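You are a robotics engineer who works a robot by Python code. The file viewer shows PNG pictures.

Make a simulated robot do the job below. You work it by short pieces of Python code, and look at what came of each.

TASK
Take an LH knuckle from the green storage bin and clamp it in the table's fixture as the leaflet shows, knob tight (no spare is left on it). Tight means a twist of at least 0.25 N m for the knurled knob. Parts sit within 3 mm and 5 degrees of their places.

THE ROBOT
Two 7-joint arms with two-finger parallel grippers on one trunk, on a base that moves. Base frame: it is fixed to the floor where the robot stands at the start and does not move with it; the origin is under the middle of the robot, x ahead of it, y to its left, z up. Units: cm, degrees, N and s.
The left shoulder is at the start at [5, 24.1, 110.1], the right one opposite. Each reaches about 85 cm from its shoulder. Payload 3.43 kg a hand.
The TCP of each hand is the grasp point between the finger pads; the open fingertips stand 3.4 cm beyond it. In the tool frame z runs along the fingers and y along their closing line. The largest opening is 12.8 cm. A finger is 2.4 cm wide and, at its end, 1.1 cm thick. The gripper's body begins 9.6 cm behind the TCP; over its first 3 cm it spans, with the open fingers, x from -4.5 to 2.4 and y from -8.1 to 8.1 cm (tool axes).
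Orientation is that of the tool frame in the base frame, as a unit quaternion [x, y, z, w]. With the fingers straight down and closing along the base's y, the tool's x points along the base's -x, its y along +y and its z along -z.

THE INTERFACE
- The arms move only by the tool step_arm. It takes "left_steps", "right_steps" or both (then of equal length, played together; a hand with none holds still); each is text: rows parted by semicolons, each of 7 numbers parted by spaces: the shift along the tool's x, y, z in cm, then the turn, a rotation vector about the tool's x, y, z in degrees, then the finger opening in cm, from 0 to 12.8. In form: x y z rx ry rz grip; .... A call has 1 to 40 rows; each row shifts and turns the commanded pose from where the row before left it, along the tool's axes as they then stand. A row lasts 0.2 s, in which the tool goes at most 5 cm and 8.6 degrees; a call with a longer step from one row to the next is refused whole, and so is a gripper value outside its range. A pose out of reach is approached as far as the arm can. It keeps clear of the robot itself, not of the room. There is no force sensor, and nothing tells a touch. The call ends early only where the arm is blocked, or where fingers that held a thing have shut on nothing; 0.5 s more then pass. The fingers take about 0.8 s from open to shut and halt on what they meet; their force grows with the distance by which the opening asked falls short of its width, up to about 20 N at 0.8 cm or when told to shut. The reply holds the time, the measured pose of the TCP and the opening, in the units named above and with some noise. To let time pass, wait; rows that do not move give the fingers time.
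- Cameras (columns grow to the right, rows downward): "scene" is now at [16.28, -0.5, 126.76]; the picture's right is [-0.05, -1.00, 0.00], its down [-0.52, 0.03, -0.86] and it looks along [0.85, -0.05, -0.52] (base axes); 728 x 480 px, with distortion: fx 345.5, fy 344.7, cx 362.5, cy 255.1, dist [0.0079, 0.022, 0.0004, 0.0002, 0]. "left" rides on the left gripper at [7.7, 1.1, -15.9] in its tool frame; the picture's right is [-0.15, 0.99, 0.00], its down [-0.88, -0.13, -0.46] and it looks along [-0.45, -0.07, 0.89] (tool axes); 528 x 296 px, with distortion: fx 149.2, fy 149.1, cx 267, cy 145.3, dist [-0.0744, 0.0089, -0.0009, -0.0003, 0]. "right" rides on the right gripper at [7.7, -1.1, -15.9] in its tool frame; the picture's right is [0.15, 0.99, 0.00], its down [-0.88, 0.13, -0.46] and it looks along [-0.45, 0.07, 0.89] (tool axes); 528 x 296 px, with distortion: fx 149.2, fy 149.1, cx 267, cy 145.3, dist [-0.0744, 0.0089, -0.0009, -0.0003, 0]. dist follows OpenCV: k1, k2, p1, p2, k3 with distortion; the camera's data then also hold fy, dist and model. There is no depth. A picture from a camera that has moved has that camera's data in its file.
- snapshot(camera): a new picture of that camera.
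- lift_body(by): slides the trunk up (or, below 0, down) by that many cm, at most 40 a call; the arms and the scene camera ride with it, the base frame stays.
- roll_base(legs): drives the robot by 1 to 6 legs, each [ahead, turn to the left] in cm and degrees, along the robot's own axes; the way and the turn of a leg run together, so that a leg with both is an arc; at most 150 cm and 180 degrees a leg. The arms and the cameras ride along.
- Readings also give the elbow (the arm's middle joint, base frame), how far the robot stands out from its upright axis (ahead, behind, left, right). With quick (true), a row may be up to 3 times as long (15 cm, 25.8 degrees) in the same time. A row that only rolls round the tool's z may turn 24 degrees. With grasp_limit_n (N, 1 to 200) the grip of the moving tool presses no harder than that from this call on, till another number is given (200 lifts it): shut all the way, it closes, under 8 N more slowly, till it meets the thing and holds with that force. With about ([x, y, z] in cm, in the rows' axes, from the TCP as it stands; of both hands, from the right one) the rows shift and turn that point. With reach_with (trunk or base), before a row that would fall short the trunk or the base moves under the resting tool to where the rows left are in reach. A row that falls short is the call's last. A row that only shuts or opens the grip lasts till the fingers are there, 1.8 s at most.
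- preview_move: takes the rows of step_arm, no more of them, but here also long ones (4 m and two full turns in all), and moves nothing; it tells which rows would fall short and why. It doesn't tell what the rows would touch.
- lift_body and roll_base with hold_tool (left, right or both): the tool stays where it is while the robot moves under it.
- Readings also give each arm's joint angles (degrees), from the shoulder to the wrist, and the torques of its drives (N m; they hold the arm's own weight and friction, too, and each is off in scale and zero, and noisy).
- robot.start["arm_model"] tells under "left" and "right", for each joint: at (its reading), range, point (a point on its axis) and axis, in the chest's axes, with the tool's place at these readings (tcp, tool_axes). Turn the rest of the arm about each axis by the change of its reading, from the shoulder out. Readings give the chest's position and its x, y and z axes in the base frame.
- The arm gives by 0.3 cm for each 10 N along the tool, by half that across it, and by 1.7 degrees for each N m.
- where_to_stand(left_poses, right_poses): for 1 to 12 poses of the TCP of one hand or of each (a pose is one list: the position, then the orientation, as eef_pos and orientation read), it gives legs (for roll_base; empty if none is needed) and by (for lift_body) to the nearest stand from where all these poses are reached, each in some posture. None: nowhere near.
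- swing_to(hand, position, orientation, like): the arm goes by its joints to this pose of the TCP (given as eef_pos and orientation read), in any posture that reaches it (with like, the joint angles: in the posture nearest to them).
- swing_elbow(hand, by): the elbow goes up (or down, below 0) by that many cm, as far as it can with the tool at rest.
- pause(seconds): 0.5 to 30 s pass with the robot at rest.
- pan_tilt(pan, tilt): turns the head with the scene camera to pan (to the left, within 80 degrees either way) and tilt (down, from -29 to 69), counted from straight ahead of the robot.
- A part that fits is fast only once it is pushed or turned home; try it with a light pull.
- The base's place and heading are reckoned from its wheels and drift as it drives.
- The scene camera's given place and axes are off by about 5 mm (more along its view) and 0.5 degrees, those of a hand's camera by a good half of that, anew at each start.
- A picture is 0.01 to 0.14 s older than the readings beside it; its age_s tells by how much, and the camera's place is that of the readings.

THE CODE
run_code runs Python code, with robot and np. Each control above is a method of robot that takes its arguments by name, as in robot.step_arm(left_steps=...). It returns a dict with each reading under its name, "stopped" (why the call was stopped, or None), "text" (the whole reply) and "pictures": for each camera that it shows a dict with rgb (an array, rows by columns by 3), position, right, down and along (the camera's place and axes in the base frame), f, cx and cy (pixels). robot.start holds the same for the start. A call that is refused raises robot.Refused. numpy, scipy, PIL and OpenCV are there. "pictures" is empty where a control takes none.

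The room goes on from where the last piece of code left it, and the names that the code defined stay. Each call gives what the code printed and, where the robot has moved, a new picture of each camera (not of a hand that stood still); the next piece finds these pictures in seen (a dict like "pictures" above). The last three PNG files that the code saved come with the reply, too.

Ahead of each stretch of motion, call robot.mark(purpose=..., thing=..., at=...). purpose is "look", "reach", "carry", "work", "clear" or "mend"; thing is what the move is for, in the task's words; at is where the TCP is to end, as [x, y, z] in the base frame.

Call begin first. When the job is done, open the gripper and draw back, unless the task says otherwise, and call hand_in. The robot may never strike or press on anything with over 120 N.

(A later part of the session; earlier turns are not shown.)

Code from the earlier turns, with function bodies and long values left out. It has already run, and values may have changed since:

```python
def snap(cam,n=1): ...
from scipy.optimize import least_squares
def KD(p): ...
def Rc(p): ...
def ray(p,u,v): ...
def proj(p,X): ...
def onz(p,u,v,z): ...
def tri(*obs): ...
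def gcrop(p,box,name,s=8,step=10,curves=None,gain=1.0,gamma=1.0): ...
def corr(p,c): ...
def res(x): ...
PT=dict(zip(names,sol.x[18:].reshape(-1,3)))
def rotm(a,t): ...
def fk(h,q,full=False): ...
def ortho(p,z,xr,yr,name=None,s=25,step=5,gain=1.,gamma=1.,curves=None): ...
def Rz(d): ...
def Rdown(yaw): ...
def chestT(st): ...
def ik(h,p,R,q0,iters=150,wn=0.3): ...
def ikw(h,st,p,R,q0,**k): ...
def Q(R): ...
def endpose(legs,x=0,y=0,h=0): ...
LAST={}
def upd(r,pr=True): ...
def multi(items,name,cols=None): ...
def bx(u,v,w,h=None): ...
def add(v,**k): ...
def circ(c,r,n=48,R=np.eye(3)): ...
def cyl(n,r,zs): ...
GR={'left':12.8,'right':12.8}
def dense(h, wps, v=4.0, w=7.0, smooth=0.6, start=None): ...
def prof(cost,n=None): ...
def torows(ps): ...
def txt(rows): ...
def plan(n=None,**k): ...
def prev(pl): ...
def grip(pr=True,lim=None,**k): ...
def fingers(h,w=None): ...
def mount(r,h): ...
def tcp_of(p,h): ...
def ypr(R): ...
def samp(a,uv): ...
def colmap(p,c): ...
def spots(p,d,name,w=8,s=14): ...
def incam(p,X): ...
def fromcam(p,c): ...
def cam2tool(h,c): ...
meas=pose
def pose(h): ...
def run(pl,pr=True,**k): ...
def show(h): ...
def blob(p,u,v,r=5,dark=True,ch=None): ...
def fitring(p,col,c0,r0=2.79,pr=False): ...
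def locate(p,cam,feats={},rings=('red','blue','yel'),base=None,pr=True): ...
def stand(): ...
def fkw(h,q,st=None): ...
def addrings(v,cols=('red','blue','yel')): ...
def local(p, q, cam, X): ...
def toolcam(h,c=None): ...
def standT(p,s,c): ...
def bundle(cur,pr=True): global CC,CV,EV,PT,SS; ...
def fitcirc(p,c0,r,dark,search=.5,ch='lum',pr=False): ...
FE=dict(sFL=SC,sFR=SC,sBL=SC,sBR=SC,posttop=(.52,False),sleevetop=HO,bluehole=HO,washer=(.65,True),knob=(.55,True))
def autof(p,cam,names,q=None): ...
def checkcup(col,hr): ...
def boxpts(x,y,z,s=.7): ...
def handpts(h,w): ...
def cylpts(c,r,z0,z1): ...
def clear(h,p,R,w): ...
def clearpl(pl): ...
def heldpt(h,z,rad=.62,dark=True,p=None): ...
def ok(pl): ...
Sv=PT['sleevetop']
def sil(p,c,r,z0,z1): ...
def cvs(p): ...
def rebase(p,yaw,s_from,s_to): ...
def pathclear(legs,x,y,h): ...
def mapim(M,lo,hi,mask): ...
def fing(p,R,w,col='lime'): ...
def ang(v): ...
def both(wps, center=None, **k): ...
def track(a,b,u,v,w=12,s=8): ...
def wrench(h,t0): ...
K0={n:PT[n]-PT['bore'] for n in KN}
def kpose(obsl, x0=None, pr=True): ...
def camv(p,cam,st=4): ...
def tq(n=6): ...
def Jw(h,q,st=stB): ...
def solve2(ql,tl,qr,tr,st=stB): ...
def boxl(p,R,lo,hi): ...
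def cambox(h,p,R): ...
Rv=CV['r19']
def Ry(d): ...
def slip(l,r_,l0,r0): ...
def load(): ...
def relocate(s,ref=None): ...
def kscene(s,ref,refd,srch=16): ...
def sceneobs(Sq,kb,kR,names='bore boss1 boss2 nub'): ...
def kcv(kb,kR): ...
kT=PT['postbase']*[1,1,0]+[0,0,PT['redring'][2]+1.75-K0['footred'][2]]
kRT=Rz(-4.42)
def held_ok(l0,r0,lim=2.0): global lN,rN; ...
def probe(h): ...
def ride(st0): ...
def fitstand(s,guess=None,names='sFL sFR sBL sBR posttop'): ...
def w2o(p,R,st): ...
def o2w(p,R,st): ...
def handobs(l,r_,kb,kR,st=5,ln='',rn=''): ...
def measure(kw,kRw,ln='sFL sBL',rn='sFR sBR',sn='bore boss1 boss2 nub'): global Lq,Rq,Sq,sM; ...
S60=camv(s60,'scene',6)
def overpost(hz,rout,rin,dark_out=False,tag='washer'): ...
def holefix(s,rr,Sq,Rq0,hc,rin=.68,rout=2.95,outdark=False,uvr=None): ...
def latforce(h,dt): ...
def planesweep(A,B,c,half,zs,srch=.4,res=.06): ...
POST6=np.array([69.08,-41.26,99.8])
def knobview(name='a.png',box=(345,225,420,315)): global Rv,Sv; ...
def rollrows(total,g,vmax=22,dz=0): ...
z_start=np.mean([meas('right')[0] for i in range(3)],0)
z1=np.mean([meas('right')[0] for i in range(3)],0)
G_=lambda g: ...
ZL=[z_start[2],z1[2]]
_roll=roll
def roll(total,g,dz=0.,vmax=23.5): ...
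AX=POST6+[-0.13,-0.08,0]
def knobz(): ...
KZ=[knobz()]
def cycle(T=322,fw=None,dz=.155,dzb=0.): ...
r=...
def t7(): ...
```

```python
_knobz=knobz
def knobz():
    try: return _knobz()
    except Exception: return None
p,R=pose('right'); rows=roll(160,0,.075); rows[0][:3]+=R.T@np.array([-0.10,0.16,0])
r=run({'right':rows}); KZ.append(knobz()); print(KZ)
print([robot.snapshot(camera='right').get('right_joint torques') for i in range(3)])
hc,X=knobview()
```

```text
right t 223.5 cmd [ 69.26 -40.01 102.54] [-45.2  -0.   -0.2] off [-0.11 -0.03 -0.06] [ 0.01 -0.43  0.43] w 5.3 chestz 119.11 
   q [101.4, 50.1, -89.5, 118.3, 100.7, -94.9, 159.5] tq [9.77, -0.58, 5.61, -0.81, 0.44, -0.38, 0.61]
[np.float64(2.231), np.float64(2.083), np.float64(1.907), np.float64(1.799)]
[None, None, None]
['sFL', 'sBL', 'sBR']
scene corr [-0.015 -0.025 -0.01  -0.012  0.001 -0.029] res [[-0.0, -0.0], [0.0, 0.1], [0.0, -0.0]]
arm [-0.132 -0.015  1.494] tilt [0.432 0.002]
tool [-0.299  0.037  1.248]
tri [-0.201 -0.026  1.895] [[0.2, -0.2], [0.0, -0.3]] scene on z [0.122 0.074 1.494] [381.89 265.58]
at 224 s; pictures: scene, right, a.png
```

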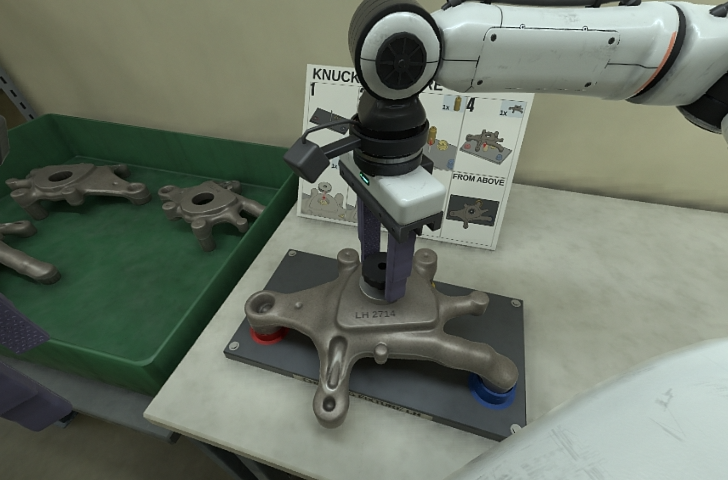

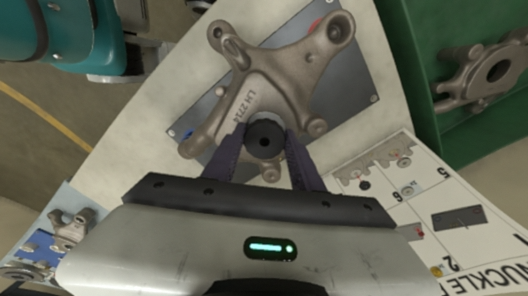

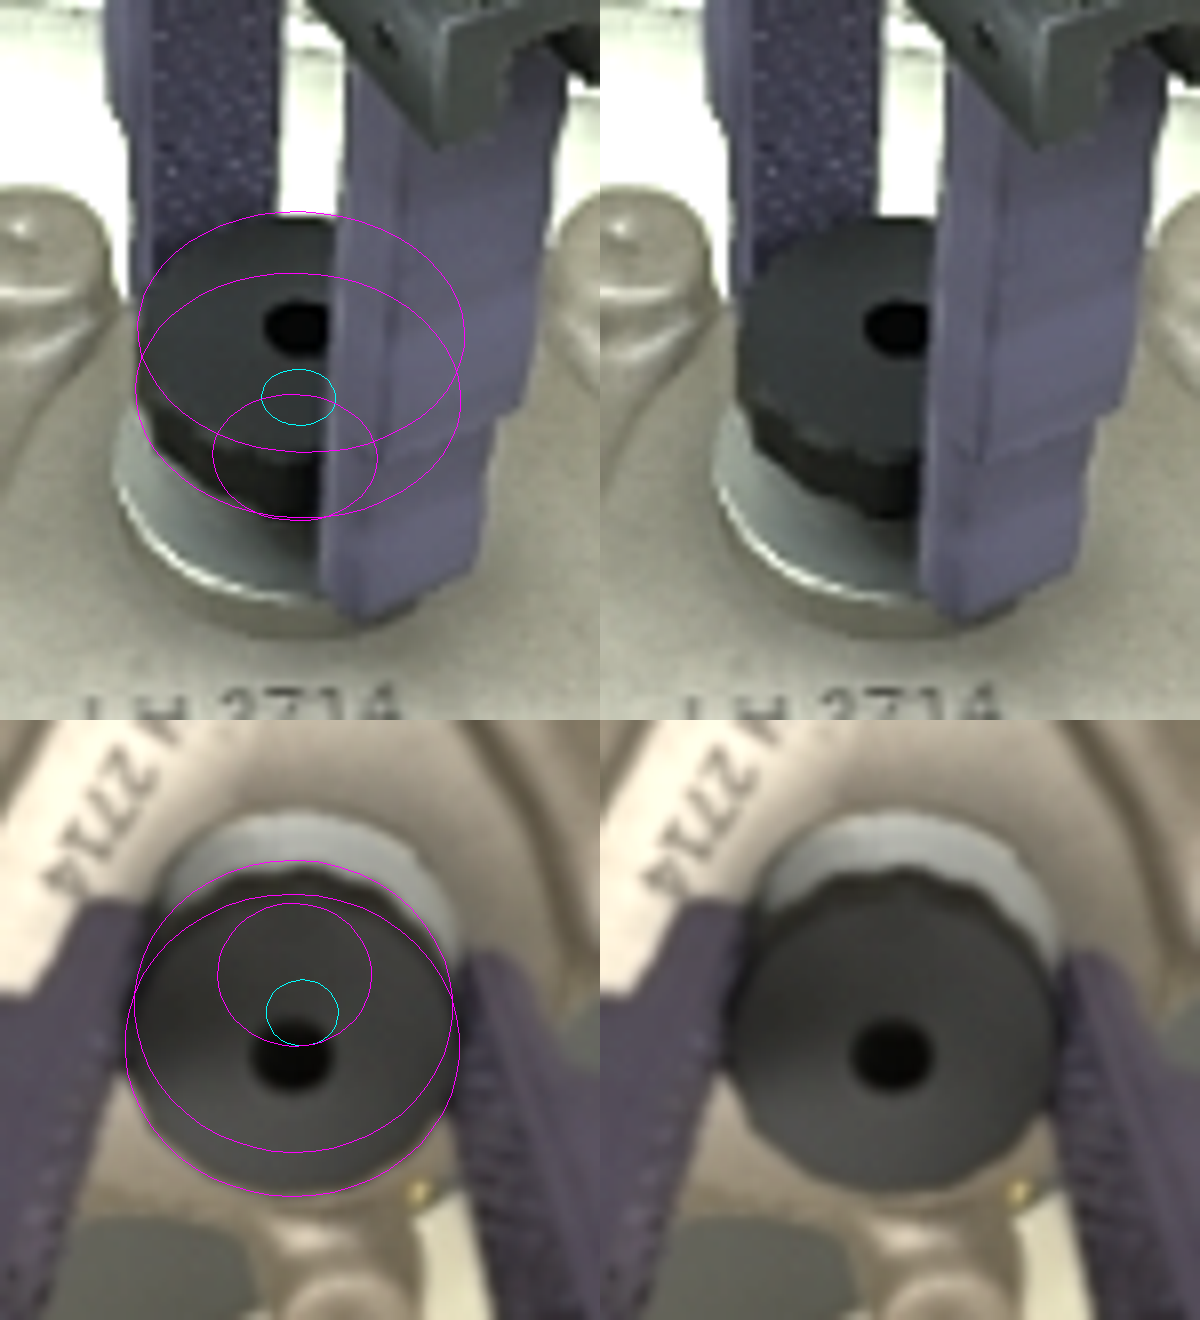

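```python
sA=Sv; rA=Rv
r=run({'right':[np.r_[0,0,0,0,0,2.,0],np.r_[0,0,0,0,0,2.5,0],np.r_[0,0,0,0,0,2.,0]]})
s,rr,sB,rB=overpost(0,0,0)
def ribs(q):
    c=onz(q,*fitcirc(q,AX+[0,0,1.8],.6,True,search=.8),POST6[2]+1.8); m=colmap(q,'lum')
    return c
multi([(sA,(355,245,410,300),12,dict(gain=2.2,step=0)),(sB,(355,245,410,300),12,dict(gain=2.2,step=0)),(rA,(237,108,292,163),12,dict(gain=2,step=0)),(rB,(237,108,292,163),12,dict(gain=2,step=0))],'a.png',2)
```

```text
right t 224.4 cmd [ 69.26 -40.01 102.54] [-51.7  -0.   -0.2] off [-0.14 -0.04 -0.09] [ 0.26 -0.19  1.03] w 5.37 chestz 119.11 
   q [101.4, 50.3, -89.5, 118.5, 100.7, -94.6, 165.4] tq [9.97, 0.02, 5.42, -0.79, 0.48, -0.51, 0.55]
['sFL', 'sBL', 'sBR']
scene corr [-0.009 -0.019 -0.01  -0.009  0.006 -0.035] res [[-0.0, -0.0], [0.0, 0.0], [0.0, -0.0]]
at 224 s; pictures: scene, right, a.png
```

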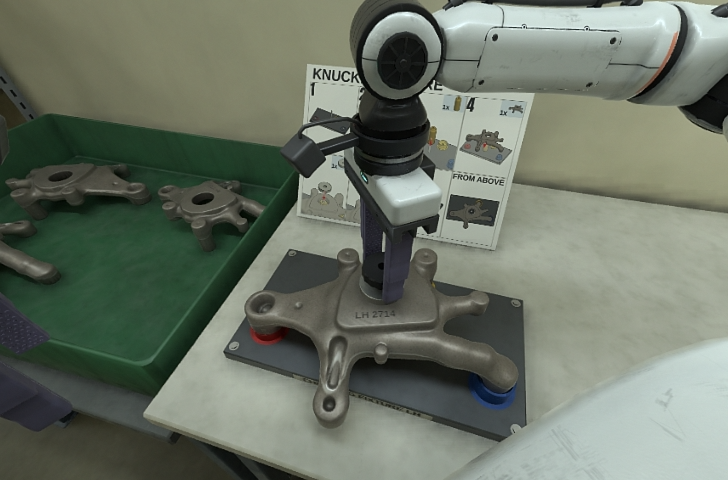

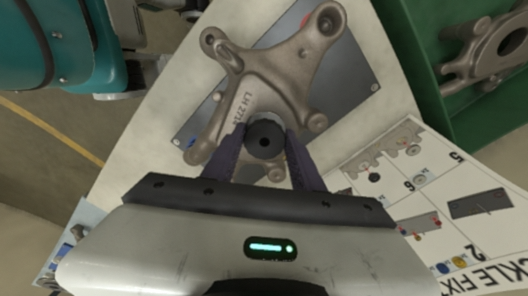

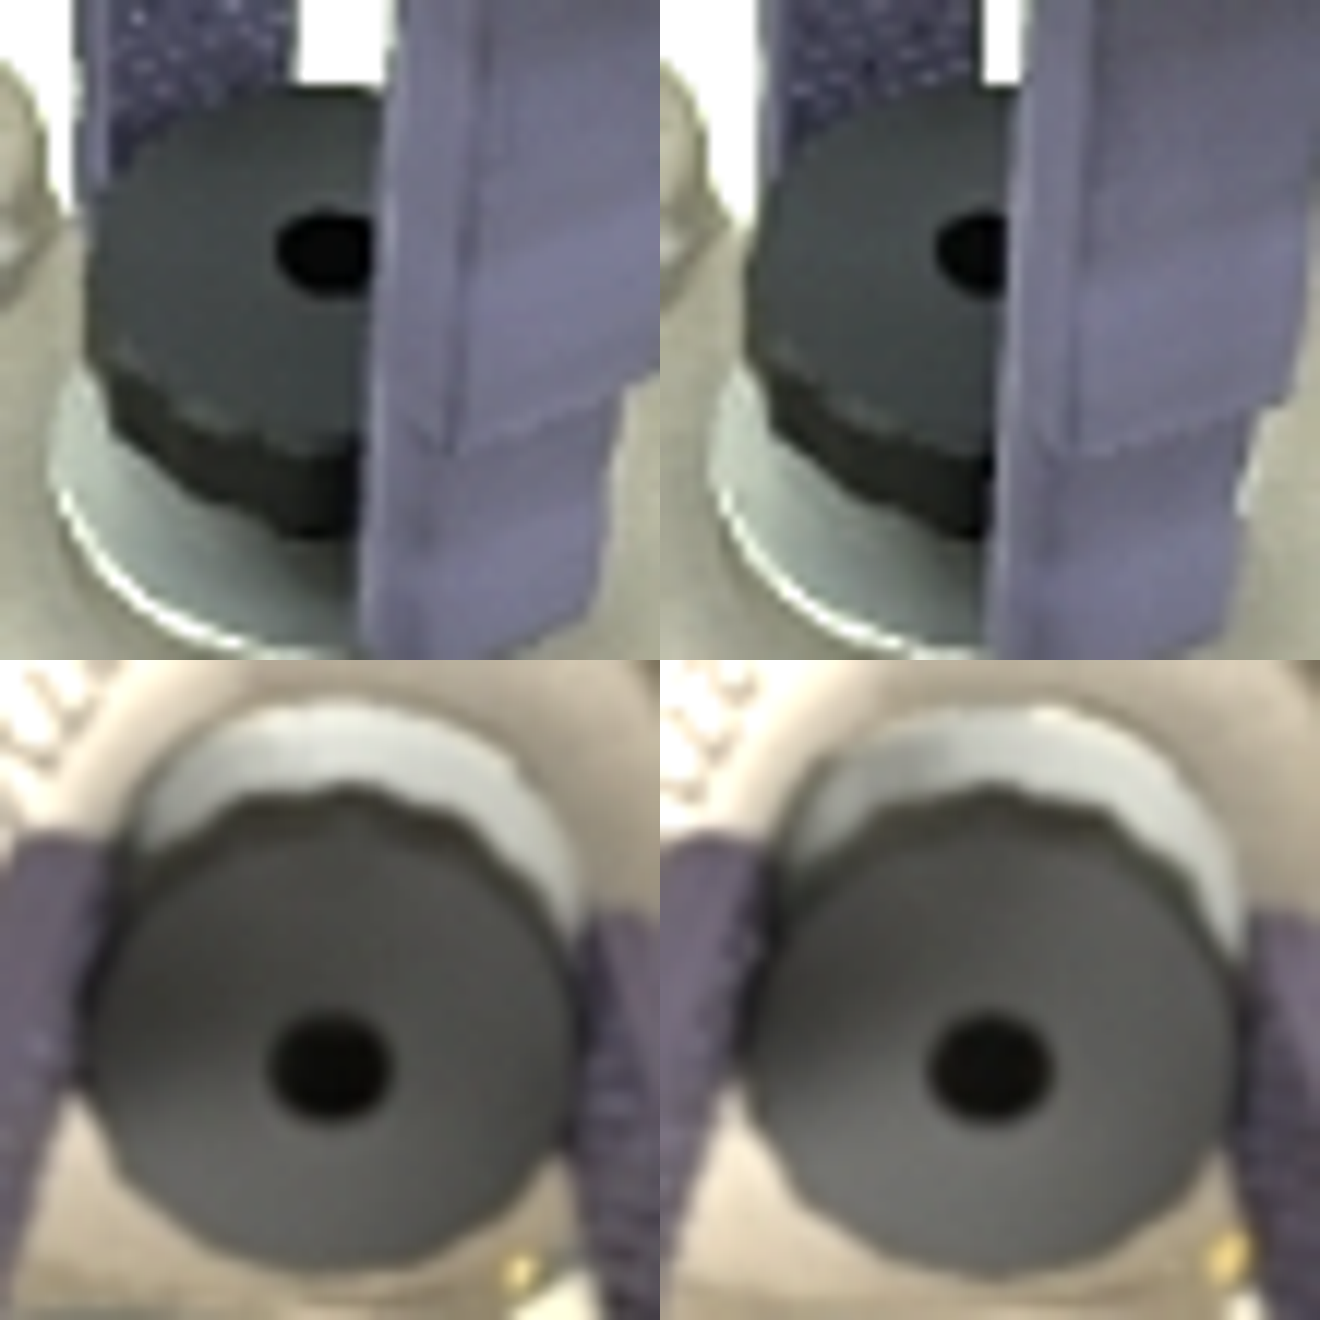

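```python
p,R=pose('right'); pe=np.array([77.,-60.,110.])
robot.mark(purpose="clear",thing="knurled knob",at=pe.tolist())
GR['right']=8.0
pl=plan(right=[(p+[0,0,5],R,8.0,2.0),(p+[1.5,-4,7.3],R,8.0),(pe,R,8.0)])
pl['right']=G_(8.0)+list(pl['right']); clearpl(pl)
assert ok(pl)
r=run(pl)
sF=snap('scene',8); rF=snap('right',6); lF=snap('left',6)
SF=locate(sF,'scene',autof(sF,'scene','sFL sBL sBR',q=dict(S60,rgb=sF['rgb'])),rings=(),base=camv(sF,'scene',6))
for n,(rad,dk) in dict(boss1=(1.6,False),boss2=(1.5,False),boss3=(1.19,False),nub=(.65,False),ringend=(1.72,True),fhole=(.62,True)).items():
    P=kT+kRT@K0[n]; a=fitcirc(S60,P,rad,dk,search=.6); b=fitcirc(SF,P,rad,dk,search=.6)
    if a and b: print(n,'vs place',(onz(SF,*b,P[2])-P).round(2),'moved since set down',(onz(SF,*b,P[2])-onz(S60,*a,P[2])).round(2))
print('knob z',knobz())
gcrop(SF,(210,150,560,450),'a.png',4,gain=1.4,step=0)
multi([(rF,(0,0,528,296),2,dict(gain=1.4,step=0)),(lF,(0,0,528,296),2,dict(gain=1.4,step=0))],'b.png',1)
```

```text
right {'leaf': (21.7, 11), 'post': (3.3, 0)}
rows [12] every row is in reach
right t 227.7 cmd [ 77. -60. 110.] [-51.7  -0.   -0.2] off [-0.15 -0.02 -0.07] [0.05 0.06 0.12] w 8.06 chestz 119.11 
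   q [108.4, 87.8, -77.7, 123.8, 109.0, -114.8, 138.0] tq [4.92, -3.42, 5.21, -2.02, -0.11, -0.1, 0.05]
['sFL', 'sBL', 'sBR']
scene corr [-0.018 -0.034 -0.016 -0.013  0.005 -0.047] res [[-0.0, -0.1], [0.0, 0.1], [0.0, -0.0]]
boss1 vs place [-0.1  -0.08  0.  ] moved since set down [0.11 0.02 0.  ]
boss2 vs place [-0.2  -0.17  0.  ] moved since set down [0.02 0.03 0.  ]
boss3 vs place [ 0.15 -0.23  0.  ] moved since set down [0.05 0.   0.  ]
nub vs place [ 0.02 -0.17  0.  ] moved since set down [ 0.03  0.01 -0.  ]
ringend vs place [-0.08 -0.07  0.  ] moved since set down [-0.01  0.01  0.  ]
fhole vs place [ 0.36 -0.05  0.  ] moved since set down [-0.02 -0.    0.  ]
knob z 1.806
at 228 s; pictures: scene, right, a.png, b.png
```

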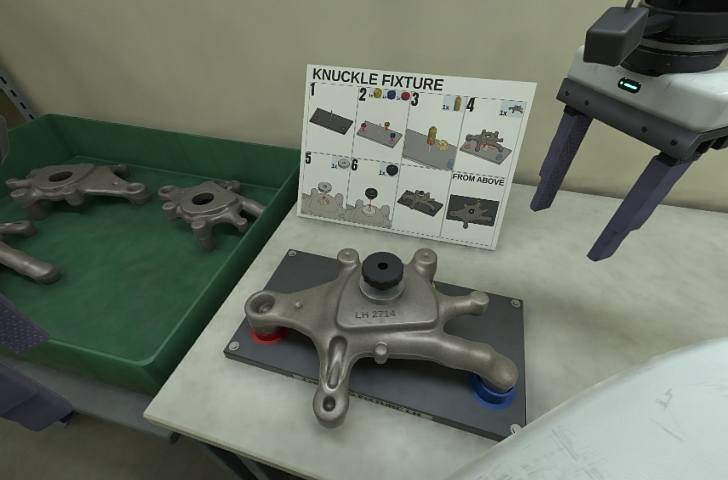

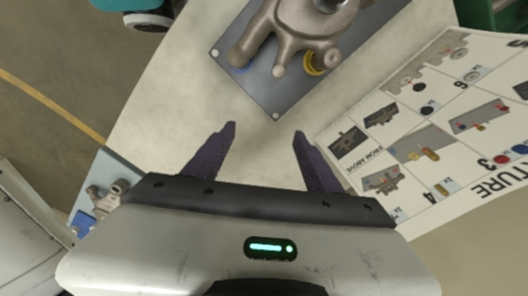

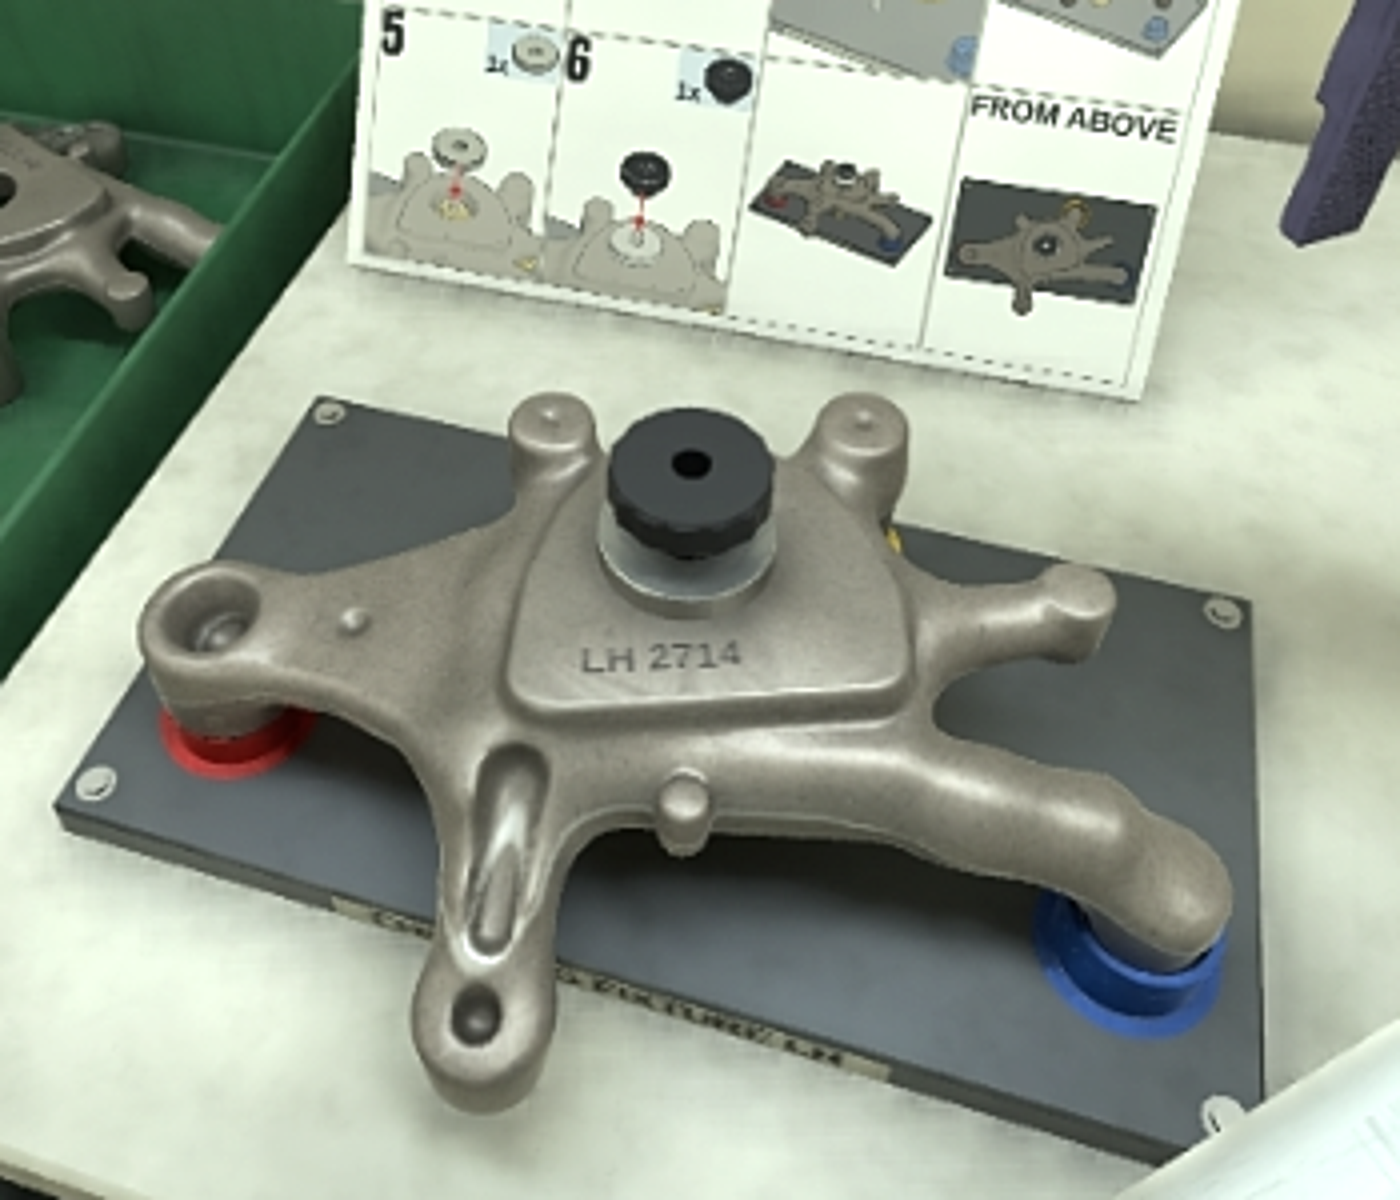

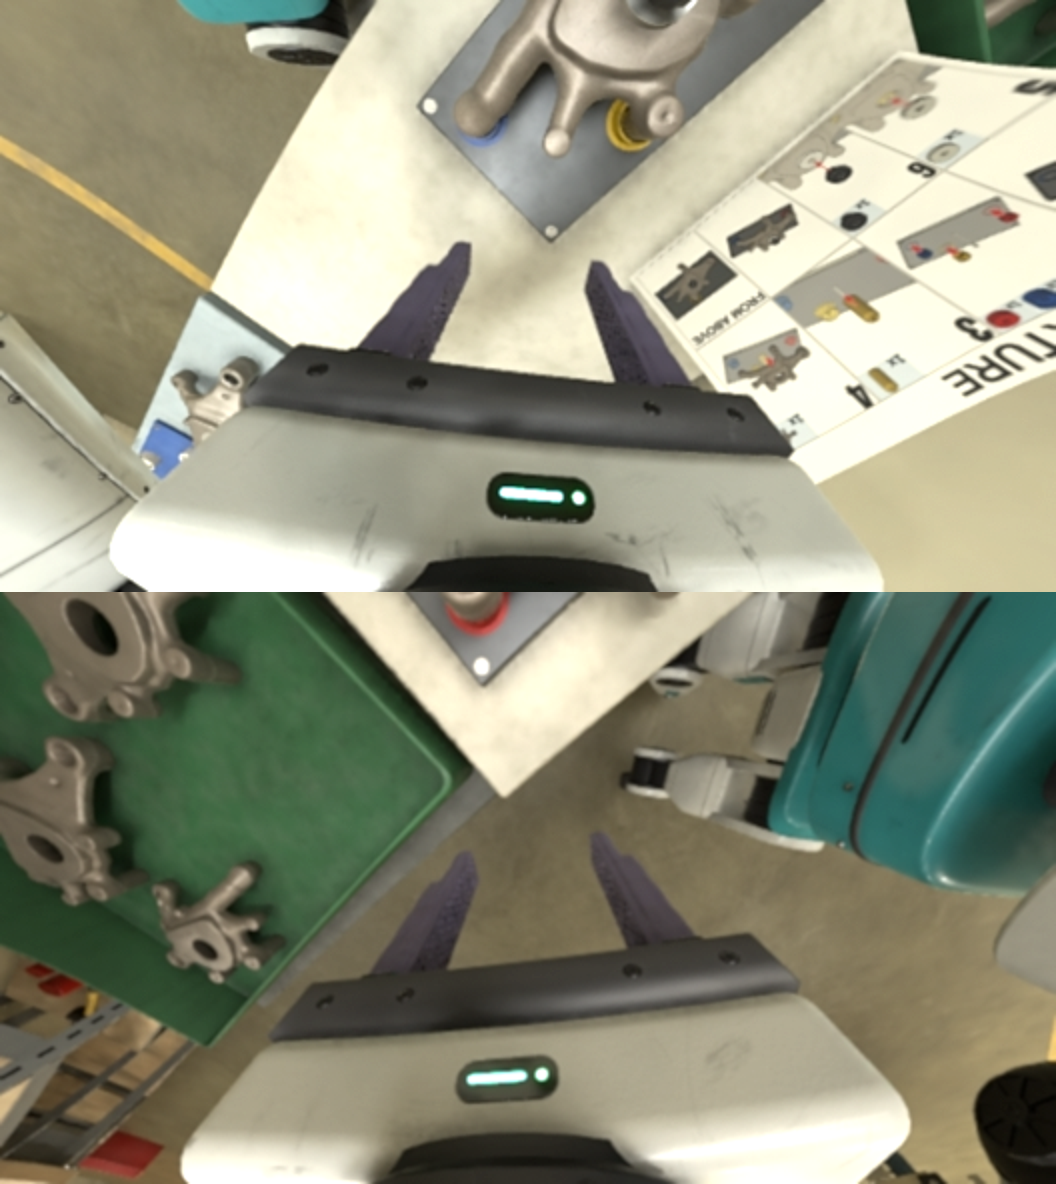

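Request:
hand_in()

```text
Handed in.
```

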